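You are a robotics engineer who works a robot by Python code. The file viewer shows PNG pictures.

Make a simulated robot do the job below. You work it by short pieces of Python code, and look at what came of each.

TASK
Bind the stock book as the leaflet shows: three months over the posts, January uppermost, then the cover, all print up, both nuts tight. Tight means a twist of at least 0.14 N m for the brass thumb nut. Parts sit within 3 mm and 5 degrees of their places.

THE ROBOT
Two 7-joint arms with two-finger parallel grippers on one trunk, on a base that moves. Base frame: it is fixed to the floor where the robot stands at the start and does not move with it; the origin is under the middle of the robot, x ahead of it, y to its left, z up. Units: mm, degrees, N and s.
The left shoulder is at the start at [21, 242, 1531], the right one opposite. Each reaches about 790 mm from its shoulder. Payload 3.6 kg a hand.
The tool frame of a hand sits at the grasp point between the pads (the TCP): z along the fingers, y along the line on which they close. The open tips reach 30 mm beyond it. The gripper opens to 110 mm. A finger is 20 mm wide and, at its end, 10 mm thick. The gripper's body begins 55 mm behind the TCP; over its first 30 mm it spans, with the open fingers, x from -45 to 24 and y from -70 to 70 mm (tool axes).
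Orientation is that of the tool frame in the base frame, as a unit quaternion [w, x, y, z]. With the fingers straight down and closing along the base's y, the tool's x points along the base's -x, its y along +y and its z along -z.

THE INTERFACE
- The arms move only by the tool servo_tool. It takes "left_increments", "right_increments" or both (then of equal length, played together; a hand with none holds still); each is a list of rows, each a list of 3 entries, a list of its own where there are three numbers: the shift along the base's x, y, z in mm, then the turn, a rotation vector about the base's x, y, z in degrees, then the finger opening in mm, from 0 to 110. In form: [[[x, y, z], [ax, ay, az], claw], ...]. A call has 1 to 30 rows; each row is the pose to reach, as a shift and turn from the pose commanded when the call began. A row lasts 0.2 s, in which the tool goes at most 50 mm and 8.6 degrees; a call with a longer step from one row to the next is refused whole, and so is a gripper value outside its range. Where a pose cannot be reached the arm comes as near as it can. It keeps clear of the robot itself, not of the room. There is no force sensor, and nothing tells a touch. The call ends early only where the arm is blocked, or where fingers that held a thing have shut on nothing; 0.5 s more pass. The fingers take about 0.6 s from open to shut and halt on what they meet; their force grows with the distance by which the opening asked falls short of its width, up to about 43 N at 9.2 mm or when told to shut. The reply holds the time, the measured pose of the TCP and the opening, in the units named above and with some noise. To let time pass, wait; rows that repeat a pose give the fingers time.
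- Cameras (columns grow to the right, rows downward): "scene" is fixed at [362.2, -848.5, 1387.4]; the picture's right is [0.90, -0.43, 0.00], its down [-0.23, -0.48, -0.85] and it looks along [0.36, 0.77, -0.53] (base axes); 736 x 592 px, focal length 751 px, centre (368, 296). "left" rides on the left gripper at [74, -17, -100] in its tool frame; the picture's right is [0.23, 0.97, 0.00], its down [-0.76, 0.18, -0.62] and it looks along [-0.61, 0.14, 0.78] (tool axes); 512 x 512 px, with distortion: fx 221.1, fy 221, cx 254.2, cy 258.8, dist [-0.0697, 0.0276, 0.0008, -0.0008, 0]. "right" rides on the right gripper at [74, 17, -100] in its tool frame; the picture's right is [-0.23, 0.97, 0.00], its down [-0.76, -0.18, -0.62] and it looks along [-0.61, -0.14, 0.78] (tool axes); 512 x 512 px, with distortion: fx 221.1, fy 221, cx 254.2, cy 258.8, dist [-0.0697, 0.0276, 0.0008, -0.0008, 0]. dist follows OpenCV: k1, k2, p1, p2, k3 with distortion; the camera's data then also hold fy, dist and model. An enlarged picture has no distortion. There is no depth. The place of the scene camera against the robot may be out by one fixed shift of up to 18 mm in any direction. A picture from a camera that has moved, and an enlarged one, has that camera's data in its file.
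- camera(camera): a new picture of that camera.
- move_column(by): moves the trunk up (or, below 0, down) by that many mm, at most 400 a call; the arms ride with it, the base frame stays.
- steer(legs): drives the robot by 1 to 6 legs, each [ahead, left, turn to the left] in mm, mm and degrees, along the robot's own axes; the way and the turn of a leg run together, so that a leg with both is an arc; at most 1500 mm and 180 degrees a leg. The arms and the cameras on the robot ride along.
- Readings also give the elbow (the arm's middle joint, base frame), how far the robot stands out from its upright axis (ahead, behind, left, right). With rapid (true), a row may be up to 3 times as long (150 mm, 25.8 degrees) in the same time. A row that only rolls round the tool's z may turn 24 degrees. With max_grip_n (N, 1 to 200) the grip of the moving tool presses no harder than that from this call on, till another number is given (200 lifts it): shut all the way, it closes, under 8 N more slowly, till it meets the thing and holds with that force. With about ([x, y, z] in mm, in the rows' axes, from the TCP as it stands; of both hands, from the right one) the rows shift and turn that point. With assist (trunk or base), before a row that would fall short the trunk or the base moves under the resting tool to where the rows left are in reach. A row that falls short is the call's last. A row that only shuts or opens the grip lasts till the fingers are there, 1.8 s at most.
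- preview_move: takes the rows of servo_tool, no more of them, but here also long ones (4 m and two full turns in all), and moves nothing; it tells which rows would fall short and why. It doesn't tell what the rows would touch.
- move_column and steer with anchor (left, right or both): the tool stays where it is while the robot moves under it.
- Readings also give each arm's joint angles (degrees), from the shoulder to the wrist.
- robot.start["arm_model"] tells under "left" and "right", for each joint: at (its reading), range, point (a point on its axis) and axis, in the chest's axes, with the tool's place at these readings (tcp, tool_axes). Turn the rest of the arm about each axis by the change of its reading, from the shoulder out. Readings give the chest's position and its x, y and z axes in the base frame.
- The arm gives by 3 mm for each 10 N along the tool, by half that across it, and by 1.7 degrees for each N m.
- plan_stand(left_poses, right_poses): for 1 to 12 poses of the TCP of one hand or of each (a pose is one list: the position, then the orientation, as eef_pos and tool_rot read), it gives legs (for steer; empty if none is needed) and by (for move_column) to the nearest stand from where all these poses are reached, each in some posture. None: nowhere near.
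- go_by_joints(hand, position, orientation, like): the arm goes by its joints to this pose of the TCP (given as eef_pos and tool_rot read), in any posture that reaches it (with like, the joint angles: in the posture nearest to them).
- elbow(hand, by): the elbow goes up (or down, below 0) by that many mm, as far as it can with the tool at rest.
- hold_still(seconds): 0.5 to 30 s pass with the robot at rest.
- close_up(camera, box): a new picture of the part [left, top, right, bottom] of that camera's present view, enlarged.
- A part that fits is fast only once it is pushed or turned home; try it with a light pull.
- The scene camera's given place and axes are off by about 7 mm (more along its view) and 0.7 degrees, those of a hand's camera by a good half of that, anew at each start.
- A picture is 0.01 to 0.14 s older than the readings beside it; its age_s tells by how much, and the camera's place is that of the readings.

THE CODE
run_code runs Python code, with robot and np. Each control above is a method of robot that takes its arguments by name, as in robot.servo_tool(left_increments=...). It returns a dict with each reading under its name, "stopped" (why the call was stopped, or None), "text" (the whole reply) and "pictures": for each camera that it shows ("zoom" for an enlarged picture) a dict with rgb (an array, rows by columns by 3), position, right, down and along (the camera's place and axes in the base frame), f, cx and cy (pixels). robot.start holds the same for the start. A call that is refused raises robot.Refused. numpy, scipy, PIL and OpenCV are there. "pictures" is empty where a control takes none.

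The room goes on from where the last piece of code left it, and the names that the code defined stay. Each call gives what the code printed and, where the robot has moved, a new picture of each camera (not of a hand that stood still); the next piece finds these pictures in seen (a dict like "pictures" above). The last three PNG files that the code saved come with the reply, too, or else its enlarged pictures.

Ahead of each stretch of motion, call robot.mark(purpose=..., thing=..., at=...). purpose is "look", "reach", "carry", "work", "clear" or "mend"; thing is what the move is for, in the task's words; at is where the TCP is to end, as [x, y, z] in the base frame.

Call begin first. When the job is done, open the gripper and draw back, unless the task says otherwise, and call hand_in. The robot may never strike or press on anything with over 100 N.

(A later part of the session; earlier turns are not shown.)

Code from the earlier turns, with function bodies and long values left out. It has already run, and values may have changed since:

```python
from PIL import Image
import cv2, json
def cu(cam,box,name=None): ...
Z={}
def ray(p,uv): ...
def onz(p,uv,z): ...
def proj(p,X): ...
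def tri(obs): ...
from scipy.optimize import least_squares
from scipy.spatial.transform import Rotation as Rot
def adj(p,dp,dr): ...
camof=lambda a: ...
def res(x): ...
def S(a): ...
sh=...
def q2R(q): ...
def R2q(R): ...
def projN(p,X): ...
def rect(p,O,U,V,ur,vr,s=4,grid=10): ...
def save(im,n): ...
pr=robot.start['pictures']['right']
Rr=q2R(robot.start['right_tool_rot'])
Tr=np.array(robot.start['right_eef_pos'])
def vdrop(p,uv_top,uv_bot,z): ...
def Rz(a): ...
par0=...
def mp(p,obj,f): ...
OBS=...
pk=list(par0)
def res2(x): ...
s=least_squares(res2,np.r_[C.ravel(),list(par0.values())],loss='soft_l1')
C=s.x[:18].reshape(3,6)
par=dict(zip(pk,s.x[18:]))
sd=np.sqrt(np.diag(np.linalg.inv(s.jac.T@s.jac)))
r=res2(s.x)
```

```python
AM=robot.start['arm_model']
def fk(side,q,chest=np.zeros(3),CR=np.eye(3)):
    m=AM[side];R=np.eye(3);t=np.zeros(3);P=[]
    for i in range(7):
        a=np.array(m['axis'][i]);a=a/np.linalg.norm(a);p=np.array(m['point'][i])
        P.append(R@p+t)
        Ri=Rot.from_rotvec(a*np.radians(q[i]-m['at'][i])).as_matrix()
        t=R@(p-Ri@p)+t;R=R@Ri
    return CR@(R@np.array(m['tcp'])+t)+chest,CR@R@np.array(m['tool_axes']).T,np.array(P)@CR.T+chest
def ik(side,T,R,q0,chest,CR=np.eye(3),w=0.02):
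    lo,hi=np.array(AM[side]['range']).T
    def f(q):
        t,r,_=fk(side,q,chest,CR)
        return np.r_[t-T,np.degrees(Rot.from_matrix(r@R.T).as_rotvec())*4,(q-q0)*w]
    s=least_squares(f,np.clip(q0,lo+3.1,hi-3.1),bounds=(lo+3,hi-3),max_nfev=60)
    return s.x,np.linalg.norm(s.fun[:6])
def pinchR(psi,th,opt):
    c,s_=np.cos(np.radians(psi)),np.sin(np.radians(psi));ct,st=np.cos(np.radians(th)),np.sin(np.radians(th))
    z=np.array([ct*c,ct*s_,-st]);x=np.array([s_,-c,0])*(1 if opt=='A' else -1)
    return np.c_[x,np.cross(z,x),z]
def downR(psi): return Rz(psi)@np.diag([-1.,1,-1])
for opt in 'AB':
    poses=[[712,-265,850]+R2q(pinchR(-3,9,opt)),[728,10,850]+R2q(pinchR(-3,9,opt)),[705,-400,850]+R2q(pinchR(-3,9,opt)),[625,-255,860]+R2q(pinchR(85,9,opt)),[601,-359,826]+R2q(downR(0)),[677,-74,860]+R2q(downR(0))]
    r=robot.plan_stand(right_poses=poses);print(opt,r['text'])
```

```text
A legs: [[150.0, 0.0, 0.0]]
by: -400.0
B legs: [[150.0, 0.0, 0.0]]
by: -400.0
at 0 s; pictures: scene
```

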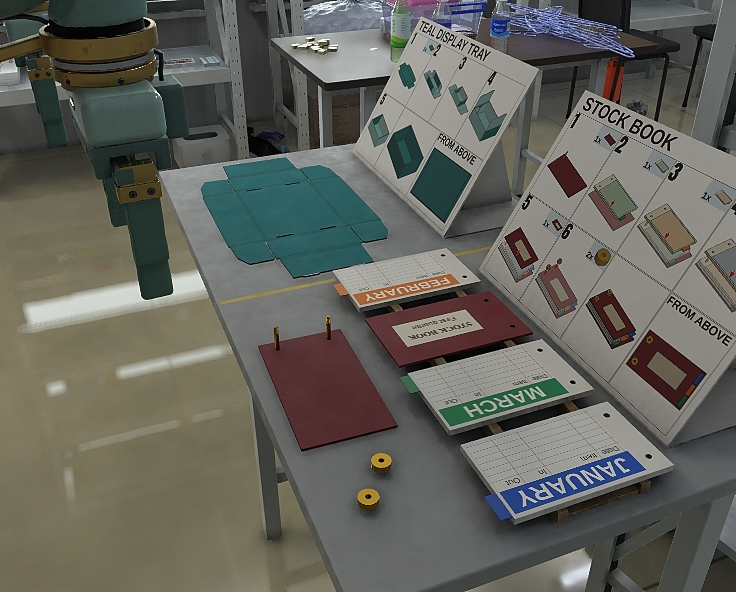

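```python
from scipy.spatial.transform import Slerp
zt=par['zb']-3.5
print('table edge',[onz(adj(robot.start['pictures']['scene'],C[0,:3],C[0,3:]),uv,zt) for uv in [(160,174),(245,385),(330,560),(500,565),(736,478)]])
print('table corner',onz(adj(Z['r0'],C[1,:3],C[1,3:]),(20,160),zt))
print('leaflet',[onz(adj(robot.start['pictures']['scene'],C[0,:3],C[0,3:]),uv,zt) for uv in [(480,274),(668,449)]])
def follow(side,q,poses,chest,n=12,verbose=True):
    T0,R0,_=fk(side,q,chest);worst=0
    for T,R in poses:
        sl=Slerp([0,1],Rot.from_matrix([R0,R]));e_=0
        for t in np.linspace(0,1,n+1)[1:]:
            q,e=ik(side,T0+(np.array(T)-T0)*t,sl(t).as_matrix(),q,chest);e_=max(e_,e)
        T0,R0=np.array(T,float),R
        P=fk(side,q,chest)[2]
        if verbose: print(np.round(T),np.round(q),'err',round(e_,1),'elbow',np.round(P[3]))
    return q
q0=np.array(AM['right']['at'])
for chest in ([150,-130,1180],[150,-130,1130],[180,-130,1230]):
  for opt in 'AB':
    print(chest,opt)
    pl=([625,-255,868],pinchR(85,9,opt))
    follow('right',q0,[([712,-265,850],pinchR(-3,9,opt)),pl,([728,45,850],pinchR(-3,9,opt)),pl,([705,-400,850],pinchR(-3,9,opt)),pl],np.array(chest,float))
```

```text
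table edge [array([595.04, 603.5 , 795.23]), array([ 546.06, -116.63,  795.23]), array([ 539.26, -404.46,  795.23]), array([ 681.02, -478.21,  795.23]), array([ 969.44, -492.66,  795.23])]
table corner [ 538.18 -465.29  795.23]
leaflet [array([957.17, -10.44, 795.23]), array([ 936.54, -428.37,  795.23])]
[150, -130, 1180] A
[ 712 -265  850] [ 10.  -3. -18.  86. 118.  30. 137.] err 0.0 elbow [ 249. -344.  878.]
[ 625 -255  868] [ 36.  41. -61.  79. 161. -50. 169.] err 51.1 elbow [ 331. -557.  986.]
[728  45 850] [ 48. -20. -81.  42. 123.  70. 169.] err 51.5 elbow [ 384. -238.  995.]
[ 625 -255  868] [ 36.  41. -61.  79. 161. -50. 169.] err 51.1 elbow [ 331. -557.  986.]
[ 705 -400  850] [ 10.  23. -23.  92. 131.  31. 150.] err 39.8 elbow [ 245. -485.  898.]
[ 625 -255  868] [ 36.  41. -61.  79. 161. -50. 169.] err 51.1 elbow [ 331. -557.  986.]
[150, -130, 1180] B
[ 712 -265  850] [ 75. -20. 144.  70. 161.  92.  94.] err 173.7 elbow [ 452. -281. 1081.]
[ 625 -255  868] [ 83. -13. 143.  69.  67. 138.  64.] err 96.0 elbow [ 473. -318. 1121.]
[728  45 850] [ 57. -20. 144.   5. 161.  34. 117.] err 205.2 elbow [ 408. -281.  998.]
[ 625 -255  868] [ 56.   5.  70.   5. 152. 125. 104.] err 172.6 elbow [ 432. -427. 1018.]
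[ 705 -400  850] [ 84. -20. 144.  92. 161.  95.  98.] err 128.5 elbow [ 464. -281. 1126.]
[ 625 -255  868] [ 80. -16. 135.  69.  68. 146.  60.] err 22.3 elbow [ 467. -303. 1109.]
[150, -130, 1130] A
[ 712 -265  850] [ 12.  -0. -21.  95. 127.  41. 125.] err 0.0 elbow [ 260. -360.  830.]
[ 625 -255  868] [ 40.  47. -64.  90. 161. -41. 169.] err 62.5 elbow [ 330. -580.  960.]
[728  45 850] [ 56. -20. -89.  45. 132.  77. 169.] err 44.0 elbow [ 405. -237.  973.]
[ 625 -255  868] [ 40.  47. -64.  90. 161. -41. 169.] err 62.5 elbow [ 330. -580.  960.]
[ 705 -400  850] [ 18.  37. -38. 100. 134.  47. 154.] err 50.8 elbow [ 274. -545.  891.]
[ 625 -255  868] [ 40.  47. -64.  90. 161. -41. 169.] err 62.5 elbow [ 330. -580.  960.]
[150, -130, 1130] B
[ 712 -265  850] [ 38. -20.  41.  93. 161. 105. 169.] err 203.0 elbow [ 372. -283.  908.]
[ 625 -255  868] [ 33. -16.  38.  78. 161. 161. 112.] err 183.7 elbow [ 355. -303.  887.]
[728  45 850] [ 61. -20. 144.   5. 161.  34. 118.] err 213.5 elbow [ 419. -281.  964.]
[ 625 -255  868] [ 61.   6.  62.   5. 155. 130. 106.] err 183.5 elbow [ 445. -427.  993.]
[ 705 -400  850] [ 89. -20. 144.  95. 161.  95.  99.] err 160.0 elbow [ 468. -281. 1102.]
[ 625 -255  868] [ 92. -15. 144.  78.  60. 142.  60.] err 33.3 elbow [ 476. -307. 1117.]
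[180, -130, 1230] A
[ 712 -265  850] [  4.  -5. -16.  82.  99.  23. 157.] err 0.0 elbow [ 250. -337.  923.]
[ 625 -255  868] [ 31.  38. -58.  74. 161. -57. 169.] err 33.2 elbow [ 347. -545. 1015.]
[728  45 850] [ 40. -20. -77.  42. 115.  69. 169.] err 58.9 elbow [ 388. -238. 1018.]
[ 625 -255  868] [ 31.  38. -58.  74. 161. -57. 169.] err 33.2 elbow [ 347. -545. 1015.]
[ 705 -400  850] [  1.   8.  -6.  88. 133.  12. 140.] err 22.5 elbow [ 232. -413.  921.]
[ 625 -255  868] [ 31.  38. -58.  74. 161. -57. 169.] err 33.2 elbow [ 347. -545. 1015.]
[180, -130, 1230] B
[ 712 -265  850] [ 68. -20. 144.  68. 161.  99.  88.] err 184.6 elbow [ 468. -281. 1096.]
[ 625 -255  868] [ 75. -14. 140.  67.  69. 140.  59.] err 88.4 elbow [ 491. -316. 1130.]
[728  45 850] [ 51. -20. 144.   5. 161.  41. 109.] err 205.8 elbow [ 416. -281. 1023.]
[ 625 -255  868] [ 50.   5.  74.   5. 150. 123.  99.] err 171.8 elbow [ 441. -428. 1039.]
[ 705 -400  850] [ 76. -19. 144.  89. 161. 102.  93.] err 115.7 elbow [ 486. -285. 1137.]
[ 625 -255  868] [ 71. -18. 130.  67.  71. 150.  54.] err 18.3 elbow [ 481. -298. 1114.]
at 0 s; pictures: none, as the robot has not moved
```

```python
import time
def rodr(a,t):
    K=np.array([[0,-a[2],a[1]],[a[2],0,-a[0]],[-a[1],a[0],0]]);return np.eye(3)+np.sin(t)*K+(1-np.cos(t))*K@K
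MM={s:dict(ax=np.array([np.array(a)/np.linalg.norm(a) for a in AM[s]['axis']]),pt=np.array(AM[s]['point']),at=np.array(AM[s]['at']),tcp=np.array(AM[s]['tcp']),TA=Rot.from_matrix(np.array(AM[s]['tool_axes']).T).as_matrix(),lo=np.array(AM[s]['range'])[:,0],hi=np.array(AM[s]['range'])[:,1]) for s in AM}
def fkj(side,q):
    m=MM[side];R=np.eye(3);t=np.zeros(3);P=np.zeros((7,3));A=np.zeros((7,3))
    for i in range(7):
        p=m['pt'][i];P[i]=R@p+t;A[i]=R@m['ax'][i]
        Ri=rodr(m['ax'][i],np.radians(q[i]-m['at'][i]));t=R@(p-Ri@p)+t;R=R@Ri
    T=R@m['tcp']+t
    return T,R@m['TA'],P,np.r_[np.cross(A,T-P).T,A.T*200]
def logR(R):
    v=np.array([R[2,1]-R[1,2],R[0,2]-R[2,0],R[1,0]-R[0,1]])/2;s=np.linalg.norm(v);c=(np.trace(R)-1)/2
    return v if s<1e-9 else v/s*np.arctan2(s,c)
def ik2(side,T,R,q,it=25,clip=False):
    q=np.array(q,float)
    for _ in range(it):
        t,r,P,J=fkj(side,q);e=np.r_[T-t,logR(R@r.T)*200]
        if np.linalg.norm(e)<0.3:break
        dq=np.degrees(J.T@np.linalg.solve(J@J.T+25*np.eye(6),e));q=q+dq/max(1,np.abs(dq).max()/35)
        if clip:q=np.clip(q,MM[side]['lo']+2,MM[side]['hi']-2)
    return q,np.linalg.norm(e),P
def sols(side,T,R,chest,n=60,seed=0):
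    rng=np.random.default_rng(seed);out=[];m=MM[side]
    for _ in range(n):
        q,e,P=ik2(side,np.array(T)-chest,R,rng.uniform([-10,-10,-70,50,-160,-160,-170],[60,80,70,110,160,160,170]))
        q=(q+180)%360-180;mg=np.minimum(q-m['lo'],m['hi']-q).min()
        if e<0.5 and mg>3: out.append((q,mg,P[3]+chest))
    return sorted(out,key=lambda o:(np.sign(o[0][5]),o[0][1]))
def show(o,k=4):
    for sg in(-1,1):
        oo=[a for a in o if np.sign(a[0][5])==sg]
        for i in sorted(set(np.linspace(0,len(oo)-1,k).astype(int))) if oo else []: print('   ',np.round(oo[i][0]),round(oo[i][1]),np.round(oo[i][2]))
t0=time.time()
chest=np.array([150,0,1150.])
for opt in 'AB':
    for nm,T,R in [('mar',[712,-265,850],pinchR(-3,9,opt)),('feb',[728,10,850],pinchR(-3,9,opt)),('jan',[705,-400,850],pinchR(-3,9,opt)),('place',[625,-255,868],pinchR(85,9,opt))]:
        print(opt,nm);show(sols('right',T,R,chest))
print(time.time()-t0)
```

```text
A mar
    [  10.  -14.   17.   96.   28.  -28. -120.] 9 [ 248. -175.  854.]
    [  7.   1.   1.  96.   3. -25. -79.] 24 [ 237. -248.  844.]
    [ 16.  32. -34.  96. -26. -42.  -5.] 48 [ 270. -392.  894.]
    [ 56.  47. -95.  96. -15. -69.  44.] 48 [ 362. -451. 1019.]
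    [  8.  10.  -8.  96. 154.  28. 113.] 10 [ 239. -293.  849.]
    [  9.  18. -16.  96. 144.  32. 131.] 20 [ 246. -332.  860.]
    [ 12.  26. -25.  96. 137.  37. 144.] 27 [ 257. -366.  876.]
    [ 25.  39. -49.  96. 129.  50. 165.] 7 [ 293. -423.  927.]
A feb
    [ 21. -17. -29.  69. -61. -44.  -8.] 6 [ 298. -138.  884.]
    [ 31.  -5. -52.  69. -39. -63.   7.] 18 [ 345. -193.  895.]
    [ 40.   1. -68.  69. -24. -74.  20.] 24 [ 381. -218.  920.]
    [ 57.   3. -95.  69.  -0. -86.  40.] 26 [ 430. -230.  977.]
    [ 22. -15. -31.  69.  97.  46. 149.] 8 [ 302. -144.  884.]
    [ 31.  -5. -51.  69. 107.  62. 153.] 18 [ 343. -191.  894.]
    [ 41.   1. -69.  69. 116.  74. 159.] 13 [ 383. -219.  922.]
    [ 46.   2. -77.  69. 120.  78. 162.] 10 [ 398. -226.  937.]
A jan
    [ 80. -15. 130.  90.  40. -93. 167.] 5 [ 468. -183. 1076.]
    [   9.    9.   18.   90.   50.  -29. -119.] 32 [ 245. -297.  851.]
    [  8.  37. -13.  90. -13. -18. -29.] 54 [ 231. -424.  903.]
    [ 53.  62. -92.  90. -33. -49.  53.] 54 [ 309. -502. 1046.]
    [  21.  -11.   44.   90. -148.   50.    8.] 12 [ 299. -201.  868.]
    [   7.   17.   10.   90. -152.   23.   65.] 12 [ 234. -335.  858.]
    [  8.  40. -16.  90. 150.  20. 152.] 14 [ 233. -434.  912.]
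    [  37.   60.  -69.   90.  122.   42. -160.] 12 [ 286. -499. 1015.]
A place
    [  32.   10.   27.   62.  138. -150. -117.] 14 [ 352. -307.  905.]
    [  28.   21.    7.   62.  141. -126. -134.] 23 [ 332. -356.  908.]
    [  28.   24.    1.   62.  143. -120. -138.] 21 [ 328. -371.  913.]
    [  74.   49. -116.   62. -143.  -84.  166.] 6 [ 380. -461. 1075.]
    [  28.   22.    4.   62. -124.  124.  -41.] 40 [ 330. -363.  910.]
    [ 29.  33. -16.  62. -96. 107. -36.] 56 [ 323. -407.  933.]
    [ 36.  43. -40.  62. -70.  94. -38.] 60 [ 328. -442.  969.]
    [ 54.  51. -78.  62. -38.  85. -48.] 60 [ 350. -466. 1026.]
B mar
    [ 11. -18.  21.  96.  34. -31.  51.] 5 [ 253. -155.  861.]
    [  7.  -2.   4.  96.   8. -25.  92.] 21 [ 238. -233.  845.]
    [ 11.  22. -20.  96. -23. -34. 155.] 17 [ 251. -349.  867.]
    [  65.   46. -107.   96.  -11.  -73. -128.] 40 [ 380. -447. 1042.]
    [  7.   8.  -5.  96. 159.  27. -74.] 5 [ 238. -281.  847.]
    [  8.  14. -11.  96. 149.  29. -59.] 15 [ 242. -310.  853.]
    [ 34.  44. -63.  96. 127.  56.  -7.] 37 [ 315. -440.  956.]
    [ 55.  47. -94.  96. 128.  68.   6.] 36 [ 360. -451. 1016.]
B feb
    [  74.   -3. -124.   69.   25.  -92. -117.] 20 [ 464. -201. 1050.]
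    [  37.   -1.  -62.   69.  -29.  -70. -165.] 7 [ 368. -210.  910.]
    [  42.    1.  -70.   69.  -22.  -75. -159.] 13 [ 385. -221.  924.]
    [  47.    3.  -78.   69.  -14.  -79. -153.] 19 [ 401. -227.  940.]
    [ 21. -16. -29.  69.  96.  45. -32.] 7 [ 299. -139.  884.]
    [ 31.  -5. -52.  69. 108.  63. -27.] 18 [ 346. -194.  896.]
    [  72.   -1. -119.   69.  146.   92.    4.] 18 [ 460. -209. 1038.]
    [ 55.   3. -91.  69. 128.  85. -12.] 26 [ 424. -230.  969.]
B jan
    [ 29. -18.  56.  90.  59. -59.  27.] 5 [ 330. -170.  891.]
    [  8.  12.  14.  90.  46. -27.  67.] 35 [ 240. -314.  854.]
    [  7.  33.  -8.  90.  -2. -17. 134.] 38 [ 229. -407.  891.]
    [  60.   61. -102.   90.  -31.  -53. -122.] 45 [ 319. -501. 1059.]
    [  15.   -4.   33.   90. -144.   42. -158.] 14 [ 273. -237.  855.]
    [   6.   21.    5.   90. -158.   20. -102.] 6 [ 231. -355.  865.]
    [ 27.  57. -53.  90. 125.  36.  14.] 39 [ 270. -491.  990.]
    [ 52.  62. -89.  90. 121.  49.  27.] 43 [ 306. -502. 1043.]
B place
    [  33.    7.   32.   62.  140. -159.   69.] 5 [ 359. -296.  907.]
    [  29.   31.  -11.   62.  149. -110.   34.] 15 [ 324. -399.  927.]
    [  30.   36.  -22.   62.  155. -103.   28.] 9 [ 324. -418.  942.]
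    [  63.   51.  -96.   62. -157.  -83.   -6.] 7 [ 363. -466. 1049.]
    [  29.   18.   12.   62. -136.  131.  134.] 28 [ 336. -345.  906.]
    [  28.   27.   -4.   62. -112.  116.  142.] 30 [ 326. -383.  919.]
    [ 34.  42. -35.  62. -75.  96. 143.] 29 [ 326. -437.  962.]
    [  67.   51. -103.   62.  -21.   84.  123.] 44 [ 369. -465. 1058.]
0.7240991592407227
at 0 s; pictures: none, as the robot has not moved
```

```python
def follow(side,q,poses,chest,n=30,verbose=True,kn=0.03):
    q=np.array(q,float);T0,R0,_,_=fkj(side,q);T0=T0+chest;m=MM[side]
    for T,R in poses:
        sl=Slerp([0,1],Rot.from_matrix([R0,R]));e_=0;mg=999
        for t in np.linspace(0,1,n+1)[1:]:
            J=fkj(side,q)[3];N=np.eye(7)-np.linalg.pinv(J)@J
            u=(q-(m['lo']+m['hi'])/2)/((m['hi']-m['lo'])/2)
            q=q-N@(u**3)*100*kn
            q,e,P=ik2(side,T0+(np.array(T)-T0)*t-chest,sl(t).as_matrix(),q,clip=True);e_=max(e_,e);mg=min(mg,np.minimum(q-m['lo'],m['hi']-q).min())
        T0,R0=np.array(T,float),R
        if verbose: print(np.round(T),np.round(q),'err',round(e_,1),'mg',round(mg),'elbow',np.round(P[3]+chest))
    return q
for chest in ([160,0,1180],[160,-50,1180],[190,-30,1230]):
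    chest=np.array(chest,float);print(chest)
    q,e,P=ik2('right',np.array([650,-262,900])-chest,pinchR(-3,9,'A'),[10,28,-30,100,-26,-42,-5]);print(q,e)
    pl=([625,-255,868],pinchR(85,9,'A'))
    follow('right',q,[([712,-265,855],pinchR(-3,9,'A')),pl,([728,45,855],pinchR(-3,9,'A')),pl,([705,-400,855],pinchR(-3,9,'A')),pl,([720,-140,855],pinchR(-3,9,'A')),pl,([635,-318,828],downR(180)),([677,-74,860],downR(180))],chest)
```

```text
[ 160.    0. 1180.]
[  3.23  35.16 -28.31 113.53 -22.92 -49.07  -8.16] 0.07969650515571497
[ 712 -265  855] [ 13.  29. -31.  93. -33. -38.  -3.] err 0.0 mg 31 elbow [ 265. -380.  913.]
[ 625 -255  868] [ 38.  45. -50.  59. -62.  92. -44.] err 0.0 mg 49 elbow [ 339. -445. 1004.]
[728  45 855] [ 34.  -9. -59.  58. -40. -66.  18.] err 0.0 mg 14 elbow [ 362. -167.  937.]
[ 625 -255  868] [ 37.  44. -48.  59. -64.  92. -44.] err 0.1 mg 18 elbow [ 338. -443. 1001.]
[ 705 -400  855] [  6.  38. -16.  88. -32. -17.  -9.] err 0.3 mg 56 elbow [ 235. -428.  934.]
[ 625 -255  868] [ 37.  45. -49.  59. -62.  92. -44.] err 0.3 mg 56 elbow [ 339. -445. 1003.]
[ 720 -140  855] [ 22.  17. -46.  88. -35. -54.   4.] err 0.0 mg 40 elbow [ 311. -315.  905.]
[ 625 -255  868] [ 37.  44. -48.  59. -63.  92. -44.] err 0.0 mg 43 elbow [ 338. -444. 1001.]
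[ 635 -318  828] [  69.   48.  -88.   83. -128.   89.    9.] err 0.3 mg 36 elbow [ 394. -456. 1100.]
[677 -74 860] [  79.   12.  -97.   64. -123.   92.   25.] err 0.1 mg 35 elbow [ 484. -279. 1117.]
[ 160.  -50. 1180.]
[  5.44  27.81 -32.42 113.06 -25.   -54.07 -10.3 ] 0.12785442351602874
[ 712 -265  855] [ 14.  24. -35.  93. -34. -44.  -3.] err 0.0 mg 32 elbow [ 275. -401.  903.]
[ 625 -255  868] [ 38.  43. -54.  66. -57.  80. -38.] err 0.0 mg 48 elbow [ 342. -489.  999.]
[728  45 855] [ 38. -20. -60.  42. -44. -66.  25.] err 0.0 mg 3 elbow [ 368. -163.  965.]
[ 625 -255  868] [ 37.  43. -52.  66. -59.  81. -38.] err 0.0 mg 8 elbow [ 340. -487.  996.]
[ 705 -400  855] [  7.  35. -20.  92. -31. -25.  -9.] err 0.0 mg 51 elbow [ 240. -461.  924.]
[ 625 -255  868] [ 37.  43. -52.  66. -58.  81. -38.] err 0.0 mg 51 elbow [ 341. -488.  997.]
[ 720 -140  855] [ 24.  11. -50.  83. -36. -58.   6.] err 0.0 mg 34 elbow [ 324. -330.  905.]
[ 625 -255  868] [ 37.  43. -51.  66. -59.  81. -38.] err 0.0 mg 37 elbow [ 340. -487.  995.]
[ 635 -318  828] [  73.   43.  -94.   84. -127.   87.   18.] err 0.3 mg 37 elbow [ 415. -484. 1106.]
[677 -74 860] [  80.    3. -100.   56. -119.   91.   27.] err 0.2 mg 26 elbow [ 487. -281. 1121.]
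[ 190.  -30. 1230.]
[ -3.33  28.36 -29.5  109.78 -38.93 -45.36  -2.37] 0.24968954899296106
[ 712 -265  855] [  7.  24. -32.  89. -50. -37.   8.] err 0.0 mg 35 elbow [ 272. -383.  944.]
[ 625 -255  868] [ 25.  38. -35.  61. -75.  91. -44.] err 0.3 mg 49 elbow [ 341. -449. 1009.]
[728  45 855] [ 24. -21. -38.  43. -78. -54.  25.] err 106.7 mg 2 elbow [ 346. -143.  979.]
[ 625 -255  868] [ 31.  42. -50.  61. -60.  86. -47.] err 0.0 mg 4 elbow [ 352. -465. 1029.]
[ 705 -400  855] [ -1.  22.  -4.  86. -33.  -7. -31.] err 0.0 mg 45 elbow [ 234. -389.  941.]
[ 625 -255  868] [ 32.  43. -52.  61. -58.  85. -48.] err 0.0 mg 48 elbow [ 353. -467. 1032.]
[ 720 -140  855] [  5.  -5. -21.  81. -68. -29.  -7.] err 0.0 mg 18 elbow [ 266. -235.  924.]
[ 625 -255  868] [ 32.  43. -53.  61. -58.  85. -48.] err 0.0 mg 21 elbow [ 354. -468. 1033.]
[ 635 -318  828] [  65.   47.  -93.   86. -130.   81.   20.] err 0.0 mg 34 elbow [ 422. -479. 1130.]
[677 -74 860] [  74.    9.  -99.   65. -125.   87.   33.] err 0.1 mg 32 elbow [ 509. -292. 1139.]
at 0 s; pictures: none, as the robot has not moved
```

```python
def rd(r,keys=('t','stopped','right_eef_pos','right_tool_rot','right_gripper_width','right_joint angles','right_elbow','left_eef_pos','left_tool_rot','robot x, y, heading','chest position','stands out')):
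    global last
    last=r
    for k in keys:
        if k in r: print(k,r[k] if not isinstance(r[k],np.ndarray) else r[k].tolist())
robot.mark(purpose='reach',thing='March',at=[587,-329,1142])
r=robot.steer(legs=[[160,0,0]]);rd(r);print(r['text'])
```

```text
t 2.8
stopped None
right_eef_pos [589.1, -329.7, 1141.6]
right_tool_rot [-0.002, 0.0, 1.0, 0.0]
right_gripper_width 109.6
right_joint angles [24.0, -6.5, 23.4, 91.5, 107.6, 143.6, 98.2]
right_elbow [332.7, -220.8, 1256.3]
left_eef_pos [562.7, 90.2, 1111.6]
left_tool_rot [0.0, 0.0, 1.0, 0.0]
robot x, y, heading [161.0, -2.5, 0.2]
chest position [162.4, -0.4, 1530.8]
stands out [478.0, 301.0, 300.0, 399.0]
t: 2.8
left_eef_pos: [562.7, 90.2, 1111.6]
left_tool_rot: [0.0, 0.0, 1.0, 0.0]
left_gripper_width: 110.4
left_joint angles: [17.7, -5.5, -22.0, 89.2, 53.7, -137.4, 75.2]
left_elbow: [301.3, 203.4, 1245.1]
right_eef_pos: [589.1, -329.7, 1141.6]
right_tool_rot: [-0.002, 0.0, 1.0, 0.0]
right_gripper_width: 109.6
right_joint angles: [24.0, -6.5, 23.4, 91.5, 107.6, 143.6, 98.2]
right_elbow: [332.7, -220.8, 1256.3]
trunk travel left (down, up): [-644.0, 119.0]
robot x, y, heading: [161.0, -2.5, 0.2]
stands out: [478.0, 301.0, 300.0, 399.0]
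chest position: [162.4, -0.4, 1530.8]
chest axes: [[1.0, 0.0, -0.0043], [0.0, 1.0, 0.0001], [0.0043, -0.0001, 1.0]]
at 3 s; pictures: scene, right, left
```

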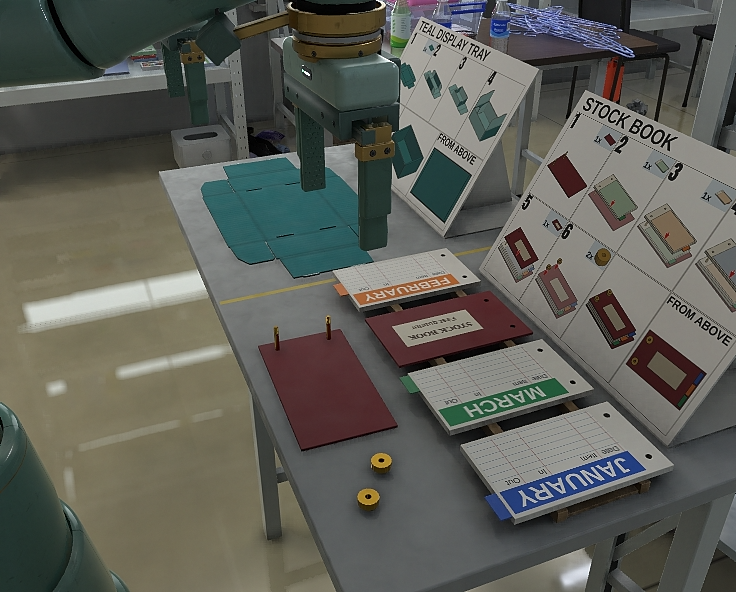

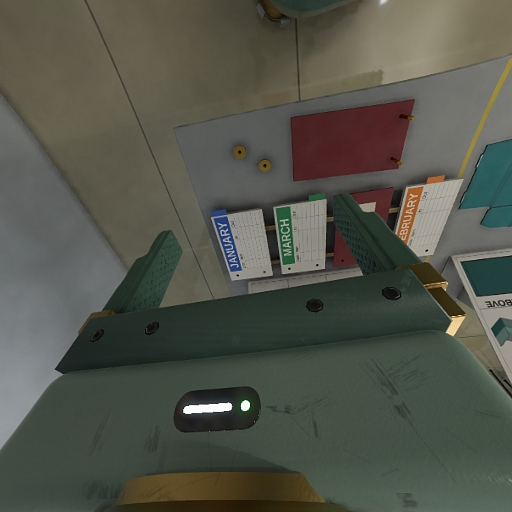

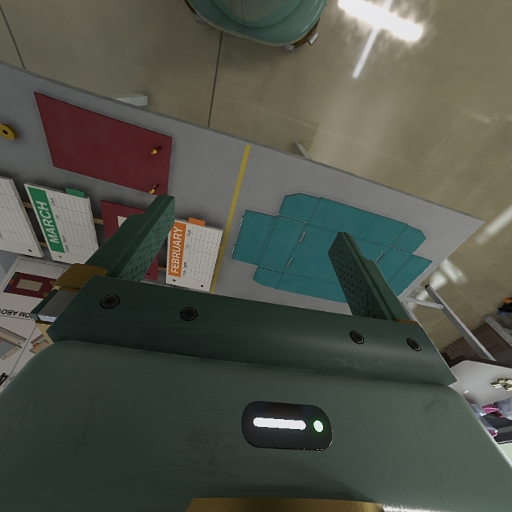

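```python
st1=dict(last)
Z['r2']=cu('right',[200,135,345,285],'a.png')
Z['r3']=cu('right',[280,85,470,265],'b.png')
Z['l1']=cu('left',[10,80,230,300],'c.png')
Z['hand2']=cu('scene',[150,0,470,260])
for k in ['r2','r3','l1']: print({a:b for a,b in Z[k].items() if a!='rgb'})
```

```text
{'position': array([ 516.3, -314. , 1242. ]), 'right': array([ 0.23,  0.97, -0.  ]), 'down': array([ 0.76, -0.18,  0.62]), 'along': array([ 0.61, -0.14, -0.78]), 'f': 733.4, 'cx': 192.5, 'cy': 423.9, 'age_s': 0.035}
{'position': array([ 516.3, -314. , 1242. ]), 'right': array([ 0.23,  0.97, -0.  ]), 'down': array([ 0.76, -0.18,  0.62]), 'along': array([ 0.61, -0.14, -0.78]), 'f': 564.2, 'cx': -66.1, 'cy': 480.3, 'age_s': 0.035}
{'position': array([ 487.8,   73.7, 1214.1]), 'right': array([-0.23,  0.97,  0.  ]), 'down': array([0.76, 0.18, 0.62]), 'along': array([ 0.61,  0.14, -0.78]), 'f': 491.4, 'cx': 565.7, 'cy': 416.5, 'age_s': 0.046}
at 3 s; pictures: a.png, b.png, c.png
```

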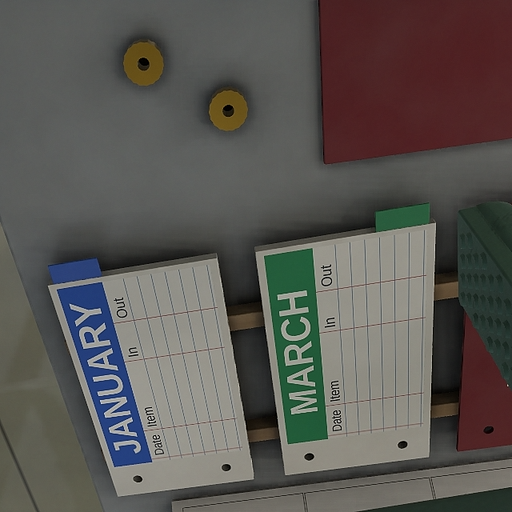

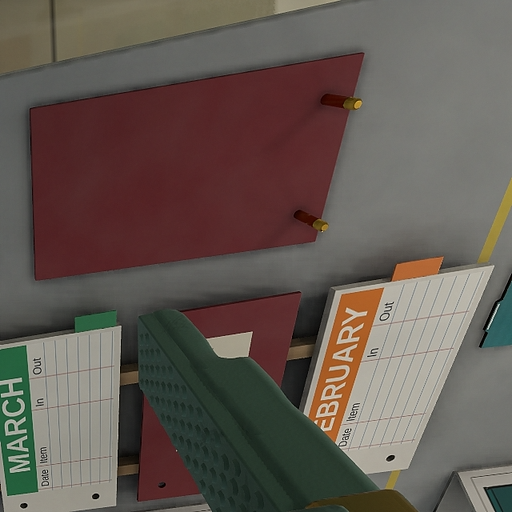

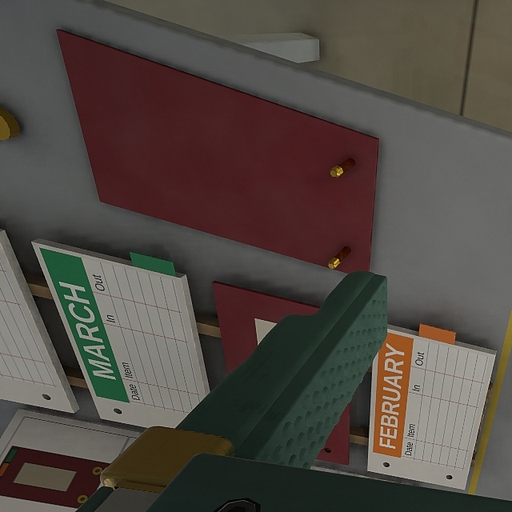

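```python
save(Z['hand2']['rgb'],'d.png')
for i in range(5):
    r=robot.camera(camera='right');print(r.get('t'),r.get('right_eef_pos'),r.get('right_tool_rot'),r['pictures']['right']['position'],r['pictures']['right']['along'].tolist())
print(r['text'])
```

```text
None None None [ 516.3 -314.  1242. ] [0.6056, -0.1424, -0.783]
None None None [ 516.3 -314.  1242. ] [0.6056, -0.1424, -0.783]
None None None [ 516.3 -314.  1242. ] [0.6056, -0.1424, -0.783]
None None None [ 516.3 -314.  1242. ] [0.6056, -0.1424, -0.783]
None None None [ 516.3 -314.  1242. ] [0.6056, -0.1424, -0.783]
taken
at 3 s; pictures: d.png
```

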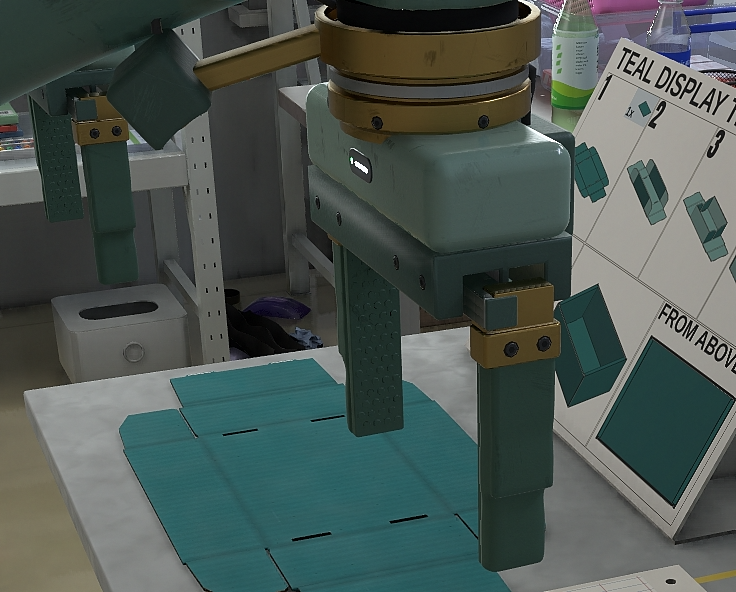

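```python
META={}  # picture -> (camera, stop)
for k in Z: META[k]=(['scene','right','left'][camof(k)] if k not in('rail','railend') else 'scene', 1 if k in('r2','r3','l1','hand2') else 0)
STOP={0:robot.start,1:st1}
OBS=[o for o in OBS if o[:3]!=('r0','jan','nr')]+[('r0','jan','nr',(105,358))]
OBS+=[('r2','nA','',(143.5,64)),('r2','nB','',(228,110.5)),('r2','base','nr',(324.5,163.5)),
('r2','jan','nr',(49,286)),('r2','jan','nl',(217,258)),('r2','jan','fl',(253.5,479)),('r2','jan','fr',(118,496)),('r2','jan','hr',(137.5,479)),('r2','jan','hl',(226,467.5)),
('r2','mar','nr',(256,251)),('r2','mar','nl',(436,223)),('r2','mar','fl',(429.5,457)),('r2','mar','fr',(285,474.5)),('r2','mar','hr',(309,456.5)),('r2','mar','hl',(402.5,444.5)),
('r2','cov','hr',(488.5,429.5)),('r2','cov','fr',(457,451)),
('r3','base','nl',(30.5,109)),('r3','base','nr',(35.5,280)),('r3','base','fl',(363.5,52)),('r3','base','fr',(315.5,241)),('r3','base','tl',(357.5,104)),('r3','base','tr',(324.5,227.5)),
('r3','feb','nr',(332,290)),('r3','feb','nl',(494,265)),('r3','feb','hl',(390,458)),('r3','cov','nl',(301,293)),
('l1','base','nl',(56.5,30)),('l1','base','nr',(99.5,201)),('l1','base','fl',(378,139)),('l1','base','tl',(335.5,172)),('l1','base','tr',(333,264)),
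('l1','mar','nr',(31,242)),('l1','mar','nl',(185,278)),('l1','mar','fr',(102,420)),('l1','mar','hr',(118,411)),('l1','jan','hl',(46,397)),('l1','cov','nr',(212,283)),
('l1','feb','nl',(495,354)),('l1','feb','fr',(367.5,471)),('l1','feb','fl',(466,489)),('l1','feb','hr',(386,464.5)),('l1','feb','hl',(449.5,476.5)),('l1','cov','hl',(327.5,449.5))]
# gripper features: (picture, hand, feature, uv)
GOBS=[('hand2','right','s3',(317,202)),('hand2','right','s2',(339,217)),('hand2','right','s1',(396,262)),('hand2','right','s0',(423,283)),('hand2','right','led',(352,159.5)),
('hand2','right','tip+',(378,434)),('hand2','right','out-',(515,569)),('hand2','left','out-',(120,285)),('hand2','left','tip+',(65,220)),('fing','right','out-',(396,548)),('hand','left','out-',(111,277))]
Z['rfull']=robot.start['pictures']['right'];Z['lfull']=robot.start['pictures']['left'];META['rfull']=('right',0);META['lfull']=('left',0)
for f,a,b in zip(['s0','s1','s2','s3','led'],[(97,335),(151.5,328),(315,305),(391.5,293),(245,406)],[(110,301),(189,313.5),(356.5,337.5),(414,345),(318,426)]):
    GOBS+=[('rfull','right',f,a),('lfull','left',f,b)]
GOBS+=[('r1','right','c+',(102,153)),('l0','left','c-',(409.5,171))]
par.update(sx=23.,sy1=25.,sy2=46.,sz=-61.,lx=24.,ly=6.,lz=-84.)
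def gp(p,f,w):
    return np.array({'s0':(p['sx'],-p['sy2'],p['sz']),'s1':(p['sx'],-p['sy1'],p['sz']),'s2':(p['sx'],p['sy1'],p['sz']),'s3':(p['sx'],p['sy2'],p['sz']),'led':(p['lx'],p['ly'],p['lz']),
      'tip+':(0,w/2,30),'tip-':(0,-w/2,30),'out-':(0,-w/2-8.5,29.3),'c+':(-10,w/2,30),'c-':(-10,-w/2,30)}[f],float)
def rv(v):
    v=np.radians(v);t=np.linalg.norm(v);return np.eye(3) if t<1e-12 else rodr(v/t,t)
CI={'scene':0,'right':1,'left':2}
def cal(p,cam,c=None,nz=None,T=None):
    c=C if c is None else c
    q=dict(p);B=np.c_[p['right'],p['down'],p['along']];j=CI[cam]
    if j==0: pos=p['position']+c[0,:3];B=rv(c[0,3:])@B
    else:
        pos=p['position']+B@c[j,:3];B=B@rv(c[j,3:])
        if nz is not None: R=rv(nz[3:]);pos=T+R@(pos-T)+nz[:3];B=R@B
    q['position']=pos;q['right'],q['down'],q['along']=B.T
    return q
NZ={}
def bundle():
    global C,par,NZ
    pk=list(par);nk=sorted({META[o[0]] for o in OBS if META[o[0]][0]!='scene'}|{(o[1],META[o[0]][1]) for o in GOBS})
    n0=18+len(pk)
    def res(x):
        c=x[:18].reshape(3,6);p=dict(zip(pk,x[18:n0]));nz=dict(zip(nk,x[n0:].reshape(-1,6)));r=[];Q={}
        def cam(a):
            if a not in Q:
                m=META[a];Q[a]=cal(Z[a],m[0],c,nz.get(m),None if m[0]=='scene' else np.array(STOP[m[1]][m[0]+'_eef_pos']))
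            return Q[a]
        for a,o,f,uv in OBS: r+=list((proj(cam(a),mp(p,o,f))-uv)/(0.8 if META[a][0]!='scene' else Z[a]['f']/2500))
        for a,h,f,uv in GOBS:
            s_=STOP[META[a][1]];n=nz[(h,META[a][1])]
            X=np.array(s_[h+'_eef_pos'])+n[:3]+rv(n[3:])@q2R(s_[h+'_tool_rot'])@gp(p,f,s_[h+'_gripper_width'])
            r+=list((proj(cam(a),X)-uv)/(1 if f[0] in 'sl' else 3))
        r+=list(c[0,:3]/11)+list(c[0,3:]/0.5)+list(c[1:,:3].ravel()/2.5)+list(c[1:,3:].ravel()/0.3)+list((x[n0:].reshape(-1,6)/[.4,.4,.4,.08,.08,.08]).ravel())
        return np.array(r)
    s=least_squares(res,np.r_[C.ravel(),list(par.values()),np.concatenate([NZ.get(k,np.zeros(6)) for k in nk])],loss='soft_l1',f_scale=2,max_nfev=25)
    C=s.x[:18].reshape(3,6);par=dict(zip(pk,s.x[18:n0]));NZ=dict(zip(nk,s.x[n0:].reshape(-1,6)))
    sd=np.sqrt(np.diag(np.linalg.pinv(s.jac.T@s.jac)))
    print(C,s.cost);print(sd[:18]);print(' '.join(f'{k}={v:.1f}({e:.1f})' for (k,v),e in zip(par.items(),sd[18:])))
    for k in NZ: print(k,NZ[k])
    r=res(s.x)
    for i,o in enumerate(OBS+GOBS):
        if np.abs(r[2*i:2*i+2]).max()>2.2: print(o,r[2*i:2*i+2])
C[1:]=0
t0=time.time();bundle();print(time.time()-t0)
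```

```text
[[11.16  4.48 -4.99 -0.03  0.17  0.1 ]
 [ 4.19  4.16 -4.02  0.39 -0.3  -0.13]
 [-3.63  1.42 -1.56 -0.09 -0.34 -0.03]] 147.7043154190904
[1.34 1.54 1.26 0.05 0.07 0.1  0.28 0.64 0.73 0.09 0.1  0.09 0.26 0.65
 0.73 0.1  0.09 0.09]
zm=819.7(1.0) zc=815.6(1.0) zb=801.7(0.9) hp=36.2(0.4) zn=810.5(1.0) Wm=110.4(0.3) Lm=175.1(0.5) em=16.1(0.2) Wc=113.9(0.3) Lc=176.0(0.6) ec=17.5(0.3) Lb=191.1(0.4) hs=70.5(0.3) jan_x=889.3(1.4) jan_y=-408.5(1.0) jan_a=-3.3(0.1) mar_x=896.6(1.4) mar_y=-273.7(0.8) mar_a=-3.2(0.1) feb_x=911.1(1.5) feb_y=-5.0(0.8) feb_a=-3.0(0.1) cov_x=903.9(1.4) cov_y=-139.6(0.8) cov_a=-3.2(0.1) base_x=640.8(0.9) base_y=-73.9(0.5) base_a=84.9(0.1) nA_x=600.9(0.8) nA_y=-359.7(0.7) nB_x=635.1(0.9) nB_y=-319.5(0.6) sx=21.3(0.6) sy1=25.2(0.2) sy2=46.0(0.4) sz=-66.1(0.6) lx=22.7(0.7) ly=6.3(0.2) lz=-90.2(0.7)
('left', 0) [ 0.04 -0.2   0.06 -0.06 -0.    0.01]
('left', 1) [ 0.12  0.17 -0.13  0.1   0.02 -0.05]
('right', 0) [ 0.21 -0.05  0.15 -0.03  0.03 -0.02]
('right', 1) [-0.43  0.07 -0.07  0.03 -0.01  0.07]
('l0', 'base', 'tr', (367, 312)) [-0.54  2.39]
('l0', 'jan', 'nl', (100, 285)) [-1.16  2.3 ]
('r3', 'feb', 'nr', (332, 290)) [2.67 0.76]
('l1', 'mar', 'nl', (185, 278)) [-3.85  0.16]
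('r1', 'right', 'c+', (102, 153)) [-1.73 24.05]
('l0', 'left', 'c-', (409.5, 171)) [ 0.82 17.93]
4.945439100265503
at 3 s; pictures: none, as the robot has not moved
```

```python
def gp(p,f,w):
    return np.array({'s0':(p['sx'],-p['sy2'],p['sz']),'s1':(p['sx'],-p['sy1'],p['sz']),'s2':(p['sx'],p['sy1'],p['sz']),'s3':(p['sx'],p['sy2'],p['sz']),'led':(p['lx'],p['ly'],p['lz']),
      'tip+':(0,w/2,30),'tip-':(0,-w/2,30),'out-':(0,-w/2-8.5,29.3),'c+':(8.5,w/2,30),'c-':(8.5,-w/2,30),'d+':(-8.5,w/2,30),'d-':(-8.5,-w/2,30)}[f],float)
GOBS+=[('r1','right','d+',(104,237)),('l0','left','d-',(410,229))]
bundle()
Z['t0']=cu('scene',[285,160,405,260],'a.png');META['t0']=('scene',1)
Z['t1']=cu('right',[320,185,380,245],'b.png');META['t1']=('right',1)
Z['t2']=cu('right',[135,220,195,280],'c.png');META['t2']=('right',1)
```

```text
[[11.18  5.9  -6.77  0.    0.22  0.14]
 [ 3.8   2.23 -3.78  0.37 -0.25 -0.14]
 [-3.33 -0.47 -1.3  -0.1  -0.37 -0.06]] 74.85581182753873
[1.26 1.49 1.18 0.05 0.07 0.09 0.26 0.47 0.68 0.09 0.1  0.09 0.24 0.47
 0.68 0.1  0.09 0.09]
zm=819.5(1.0) zc=815.4(1.0) zb=801.6(0.9) hp=36.0(0.4) zn=810.3(1.0) Wm=110.2(0.3) Lm=174.5(0.5) em=16.0(0.2) Wc=113.7(0.3) Lc=175.5(0.6) ec=17.5(0.3) Lb=190.8(0.4) hs=70.3(0.3) jan_x=887.0(1.3) jan_y=-407.7(0.9) jan_a=-3.3(0.1) mar_x=894.3(1.3) mar_y=-273.2(0.8) mar_a=-3.2(0.1) feb_x=908.6(1.4) feb_y=-5.2(0.8) feb_a=-3.0(0.1) cov_x=901.5(1.3) cov_y=-139.5(0.8) cov_a=-3.2(0.1) base_x=639.1(0.8) base_y=-73.9(0.5) base_a=85.0(0.1) nA_x=599.5(0.7) nA_y=-359.2(0.7) nB_x=633.5(0.7) nB_y=-319.1(0.6) sx=22.6(0.5) sy1=25.2(0.2) sy2=46.0(0.3) sz=-64.7(0.6) lx=24.0(0.6) ly=6.3(0.2) lz=-88.9(0.6)
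('left', 0) [ 0.08 -0.24  0.08 -0.06 -0.02  0.02]
('left', 1) [ 0.05  0.12 -0.19  0.09  0.02 -0.04]
('right', 0) [ 0.13 -0.07  0.04 -0.01 -0.02 -0.03]
('right', 1) [-0.29  0.18  0.07  0.05  0.03  0.06]
('l0', 'base', 'tr', (367, 312)) [-0.6   2.49]
('l0', 'jan', 'nl', (100, 285)) [-1.08  2.27]
('r3', 'feb', 'nr', (332, 290)) [2.79 0.68]
('l1', 'mar', 'nl', (185, 278)) [-3.96  0.21]
('r1', 'right', 'd+', (104, 237)) [-1.96 -3.15]
at 3 s; pictures: a.png, b.png, c.png
```

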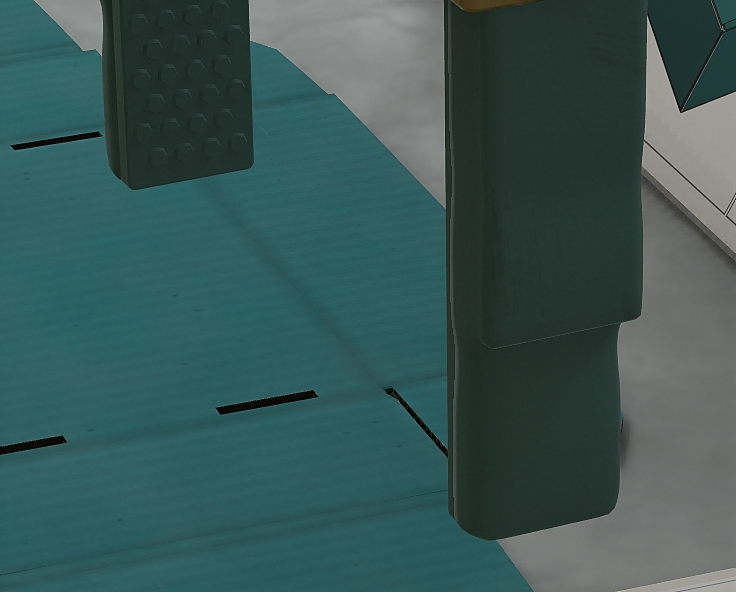

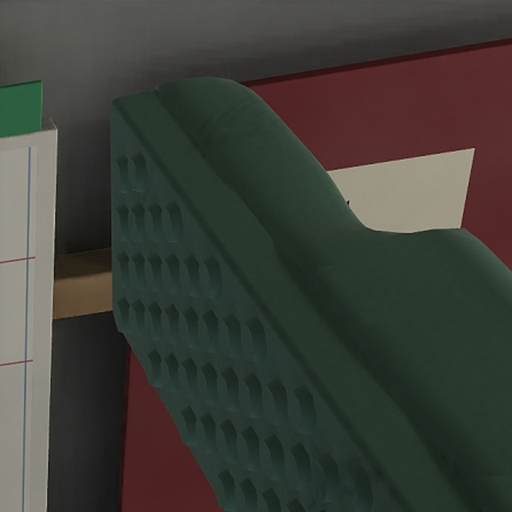

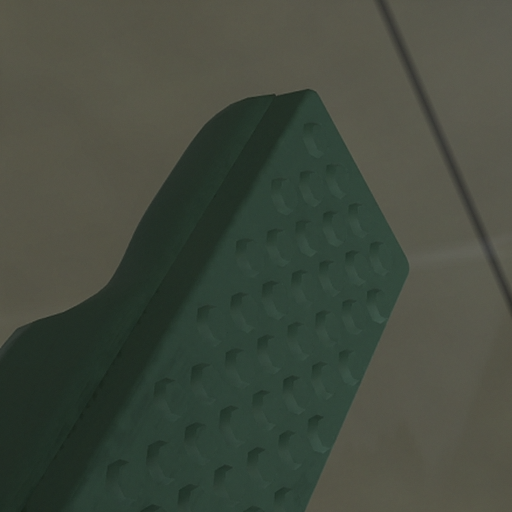

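```python
par['px']=9.5
def gp(p,f,w):
    return np.array({'s0':(p['sx'],-p['sy2'],p['sz']),'s1':(p['sx'],-p['sy1'],p['sz']),'s2':(p['sx'],p['sy1'],p['sz']),'s3':(p['sx'],p['sy2'],p['sz']),'led':(p['lx'],p['ly'],p['lz']),
      'tip+':(0,w/2,30),'tip-':(0,-w/2,30),'out-':(0,-w/2-8.5,29.3),'c+':(p['px'],w/2+.2,29.6),'c-':(p['px'],-w/2-.2,29.6),'d+':(-p['px'],w/2+.2,29.6),'d-':(-p['px'],-w/2-.2,29.6)}[f],float)
GOBS=[g for g in GOBS if g[0]!='r1']+[('t1','right','c+',(112,101)),('t1','right','d+',(117,329)),('t2','right','c-',(313,91)),('t2','right','d-',(409,268)),('t0','right','c+',(131,188)),('t0','right','d+',(253,166))]
bundle()
def tiltR(psi,tau): return Rz(psi)@rv([0,-tau,0])@downR(0)
def rows_to(T0,R0,way,w0,vmax=30,amax=6,ease=True):
    """way: list of (T,R,w); smooth path through them; rows relative to (T0,R0)"""
    Ts=[np.array(T0,float)]+[np.array(a[0],float) for a in way];Rs=[R0]+[a[1] for a in way];ws=[w0]+[a[2] for a in way]
    d=[max(np.linalg.norm(Ts[i+1]-Ts[i])/vmax,np.degrees(Rot.from_matrix(Rs[i+1]@Rs[i].T).magnitude())/amax,1e-3) for i in range(len(way))]
    s=np.r_[0,np.cumsum(d)];n=int(np.ceil(s[-1]*(1.25 if ease else 1)));n=max(n,1)
    u=np.arange(1,n+1)/n
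    if ease:u=0.5*u+0.5*(3*u*u-2*u**3)
    u=np.minimum(u*s[-1],s[-1]);sl=Slerp(s,Rot.from_matrix(Rs))
    return [(np.array([np.interp(t,s,np.array(Ts)[:,k]) for k in range(3)]),sl(t).as_matrix(),float(np.interp(t,s,ws))) for t in u]
def inc(path,T0,R0): return [[(T-T0).round(2).tolist(),np.degrees(Rot.from_matrix(R@R0.T).as_rotvec()).round(3).tolist(),round(float(w),1)] for T,R,w in path]
CMD={h:[np.array(last[h+'_eef_pos'],float),q2R(last[h+'_tool_rot']),110] for h in('left','right')}
LP=(np.array([570,135,1005.]),tiltR(-68,30),110)
q=follow('left',last['left_joint angles'],[LP[:2]],np.array([162,0,1531.]))
q=follow('left',q,[(LP[0]+[0,0,350],LP[1])],np.array([162,0,1531.]))
pl=rows_to(*CMD['left'][:2],[LP],110,40,8)
print(len(pl),robot.preview_move(left_increments=inc(pl+[(LP[0]+[0,0,350],LP[1],110)],*CMD['left'][:2]))['text'])
# joint path of the right arm
RT=np.array([655,-260,1265.]);RR=pinchR(-3.2,8.5,'A')
qg,e,P=ik2('right',RT-[162,0,1531],RR,[8,30,-32,105,-28,-48,-5]);print(qg,e,P[3]+[162,0,1531])
qs=np.array(last['right_joint angles'])
for t in np.linspace(0,1,7):
    T,R,_,_=fkj('right',qs+(qg-qs)*t);print(T+[162,0,1531],R[:,2],R[:,0])
```

```text
[[12.34  8.75 -9.25  0.05  0.25  0.2 ]
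 [ 3.52  1.05 -2.79  0.39 -0.1  -0.13]
 [-3.18 -1.53 -0.31 -0.1  -0.43 -0.11]] 82.82155455072069
[1.16 1.28 0.96 0.05 0.07 0.09 0.21 0.29 0.35 0.09 0.08 0.08 0.22 0.32
 0.42 0.1  0.09 0.09]
zm=820.0(0.9) zc=816.0(0.9) zb=802.2(0.9) hp=35.8(0.4) zn=811.0(0.9) Wm=109.7(0.3) Lm=173.6(0.5) em=15.9(0.2) Wc=113.2(0.3) Lc=174.6(0.6) ec=17.4(0.3) Lb=190.1(0.4) hs=70.0(0.3) jan_x=884.7(1.1) jan_y=-406.1(0.8) jan_a=-3.2(0.1) mar_x=892.0(1.1) mar_y=-272.2(0.7) mar_a=-3.1(0.1) feb_x=906.2(1.3) feb_y=-5.2(0.8) feb_a=-3.0(0.1) cov_x=899.1(1.2) cov_y=-139.0(0.7) cov_a=-3.2(0.1) base_x=638.0(0.7) base_y=-73.7(0.5) base_a=85.0(0.1) nA_x=598.6(0.6) nA_y=-358.0(0.6) nB_x=632.5(0.7) nB_y=-318.1(0.6) sx=23.1(0.3) sy1=25.1(0.2) sy2=45.8(0.3) sz=-63.4(0.3) lx=24.5(0.4) ly=6.3(0.2) lz=-87.4(0.3) px=9.7(0.2)
('left', 0) [ 0.14 -0.27  0.08 -0.05 -0.03  0.02]
('left', 1) [-0.07  0.08 -0.23  0.09  0.06 -0.06]
('right', 0) [ 0.31 -0.13  0.02 -0.03 -0.06 -0.04]
('right', 1) [-0.42  0.32  0.13  0.02  0.05  0.04]
('l0', 'base', 'tr', (367, 312)) [-0.66  2.57]
('r3', 'feb', 'nr', (332, 290)) [3.01 0.59]
('l1', 'mar', 'nl', (185, 278)) [-4.17  0.15]
('t1', 'right', 'd+', (117, 329)) [-1.94 -3.09]
[ 570.  135. 1005.] [ 18.  24. -41.  77.  69. -64. -29.] err 0.3 mg 19 elbow [ 291.  351. 1259.]
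[ 570.  135. 1355.] [  53.   43.  -46.  119.  109. -104.   27.] err 0.3 mg 25 elbow [ 385.  441. 1401.]
12 every row is in reach
[  5.1   36.18 -29.44 114.99 -20.67 -51.79  -7.84] 0.04372880782163375 [ 230.02 -414.16 1274.28]
[ 589.47 -328.94 1144.27] [ 0.  0. -1.] [-1. -0. -0.]
[ 584.26 -483.26 1243.33] [ 0.02 -0.83 -0.56] [-0.83 -0.32  0.45]
[ 609.63 -488.8  1414.22] [ 0.21 -0.93  0.32] [-0.37  0.23  0.9 ]
[ 652.46 -359.5  1499.93] [ 0.51 -0.34  0.79] [0.11 0.94 0.33]
[ 682.79 -227.48 1442.82] [0.79 0.26 0.56] [ 0.29  0.64 -0.71]
[ 683.63 -198.75 1324.89] [0.94 0.33 0.04] [ 0.19 -0.45 -0.87]
[ 654.96 -260.02 1265.  ] [ 0.99 -0.06 -0.15] [-0.06 -1.    0.  ]
at 3 s; pictures: scene
```

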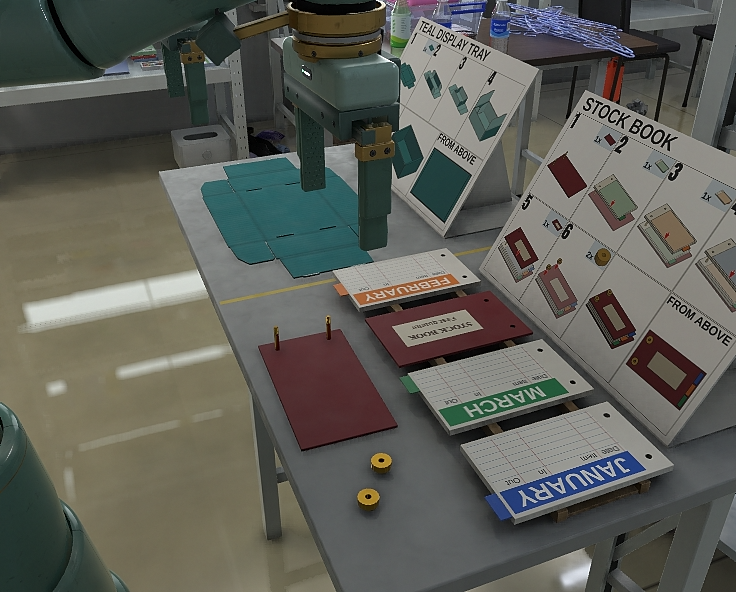

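```python
ch=np.array([162,0,1531.]);up=np.array([0,0,350.])
RB=pinchR(-3.2,8.5,'B')
qg,e,P=ik2('right',RT-ch,RB,[20,35,-45,105,127,56,-15]);print(qg,e,P[3]+ch)
pre=[]
for t in np.linspace(0,1,5)[1:]:
    T,R,_,_=fkj('right',qs+(qg-qs)*t);print(T+ch,R[:,2],R[:,0]);pre.append((CMD['right'][0]+(RT-CMD['right'][0])*t,R,90))
B=lambda T,psi,th=9:(np.array(T)+up,pinchR(psi,th,'B'),90)
plc=B([622,-255,872],85)
chain=pre+[B([708,-262,860],-3),plc,B([722,4,860],-3),plc,B([700,-396,860],-3),plc]
follow('right',qs,[c[:2] for c in chain],ch)
print(robot.preview_move(right_increments=inc(chain,*CMD['right'][:2]))['text'])
```

```text
[ 15.08  46.15 -44.99 115.01 127.09  61.09 -23.39] 0.11481702200597065 [ 261.61 -452.24 1313.57]
[ 631.05 -408.73 1215.37] [ 0.24 -0.51 -0.83] [-0.63 -0.73  0.27]
[ 673.29 -411.2  1287.42] [ 0.56 -0.7  -0.45] [ 0.09 -0.49  0.87]
[ 691.23 -346.31 1310.6 ] [ 0.86 -0.49 -0.16] [0.42 0.47 0.78]
[ 654.92 -260.   1264.99] [ 0.99 -0.05 -0.15] [ 0.06  1.   -0.  ]
[ 606. -312. 1172.] [ 14.  -6.   1. 100. 103. 118.  76.] err 0.1 mg 14 elbow [ 286. -208. 1238.]
[ 622. -295. 1203.] [  8.   5. -19. 103.  98. 100.  49.] err 0.1 mg 17 elbow [ 251. -260. 1226.]
[ 639. -277. 1234.] [  6.  22. -32. 108. 103.  81.  14.] err 0.1 mg 29 elbow [ 236. -344. 1240.]
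[ 655. -260. 1265.] [ 15.  46. -45. 115. 127.  61. -23.] err 0.1 mg 29 elbow [ 261. -452. 1313.]
[ 708. -262. 1210.] [ 21.  39. -48.  95. 124.  49. -12.] err 0.0 mg 30 elbow [ 291. -419. 1297.]
[ 622. -255. 1222.] [  27.   36.  -21.   61.  155. -103.   25.] err 0.2 mg 9 elbow [ 324. -416. 1314.]
[ 722.    4. 1210.] [ 14. -21. -21.  70. -74. -36. 170.] err 54.5 mg 2 elbow [ 278. -120. 1259.]
[ 622. -255. 1222.] [ 58.  51. -92.  61. -28.  84. 123.] err 0.0 mg 4 elbow [ 367. -465. 1413.]
[ 700. -396. 1210.] [  3.  18.   7.  90.  36. -18.  80.] err 0.0 mg 41 elbow [ 226. -344. 1238.]
[ 622. -255. 1222.] [ 60.  51. -96.  61. -25.  84. 122.] err 0.0 mg 46 elbow [ 370. -465. 1418.]
right hand would fall short: row 3, 4, 5, 6, 7, 8, 9, 10 (row 3: the arm would meet the robot's body; short by 15.0 mm and 113.0 degrees; another posture of the arm reaches the last pose; with assist the robot looks for a place from which the rows are in reach)
at 3 s; pictures: scene
```

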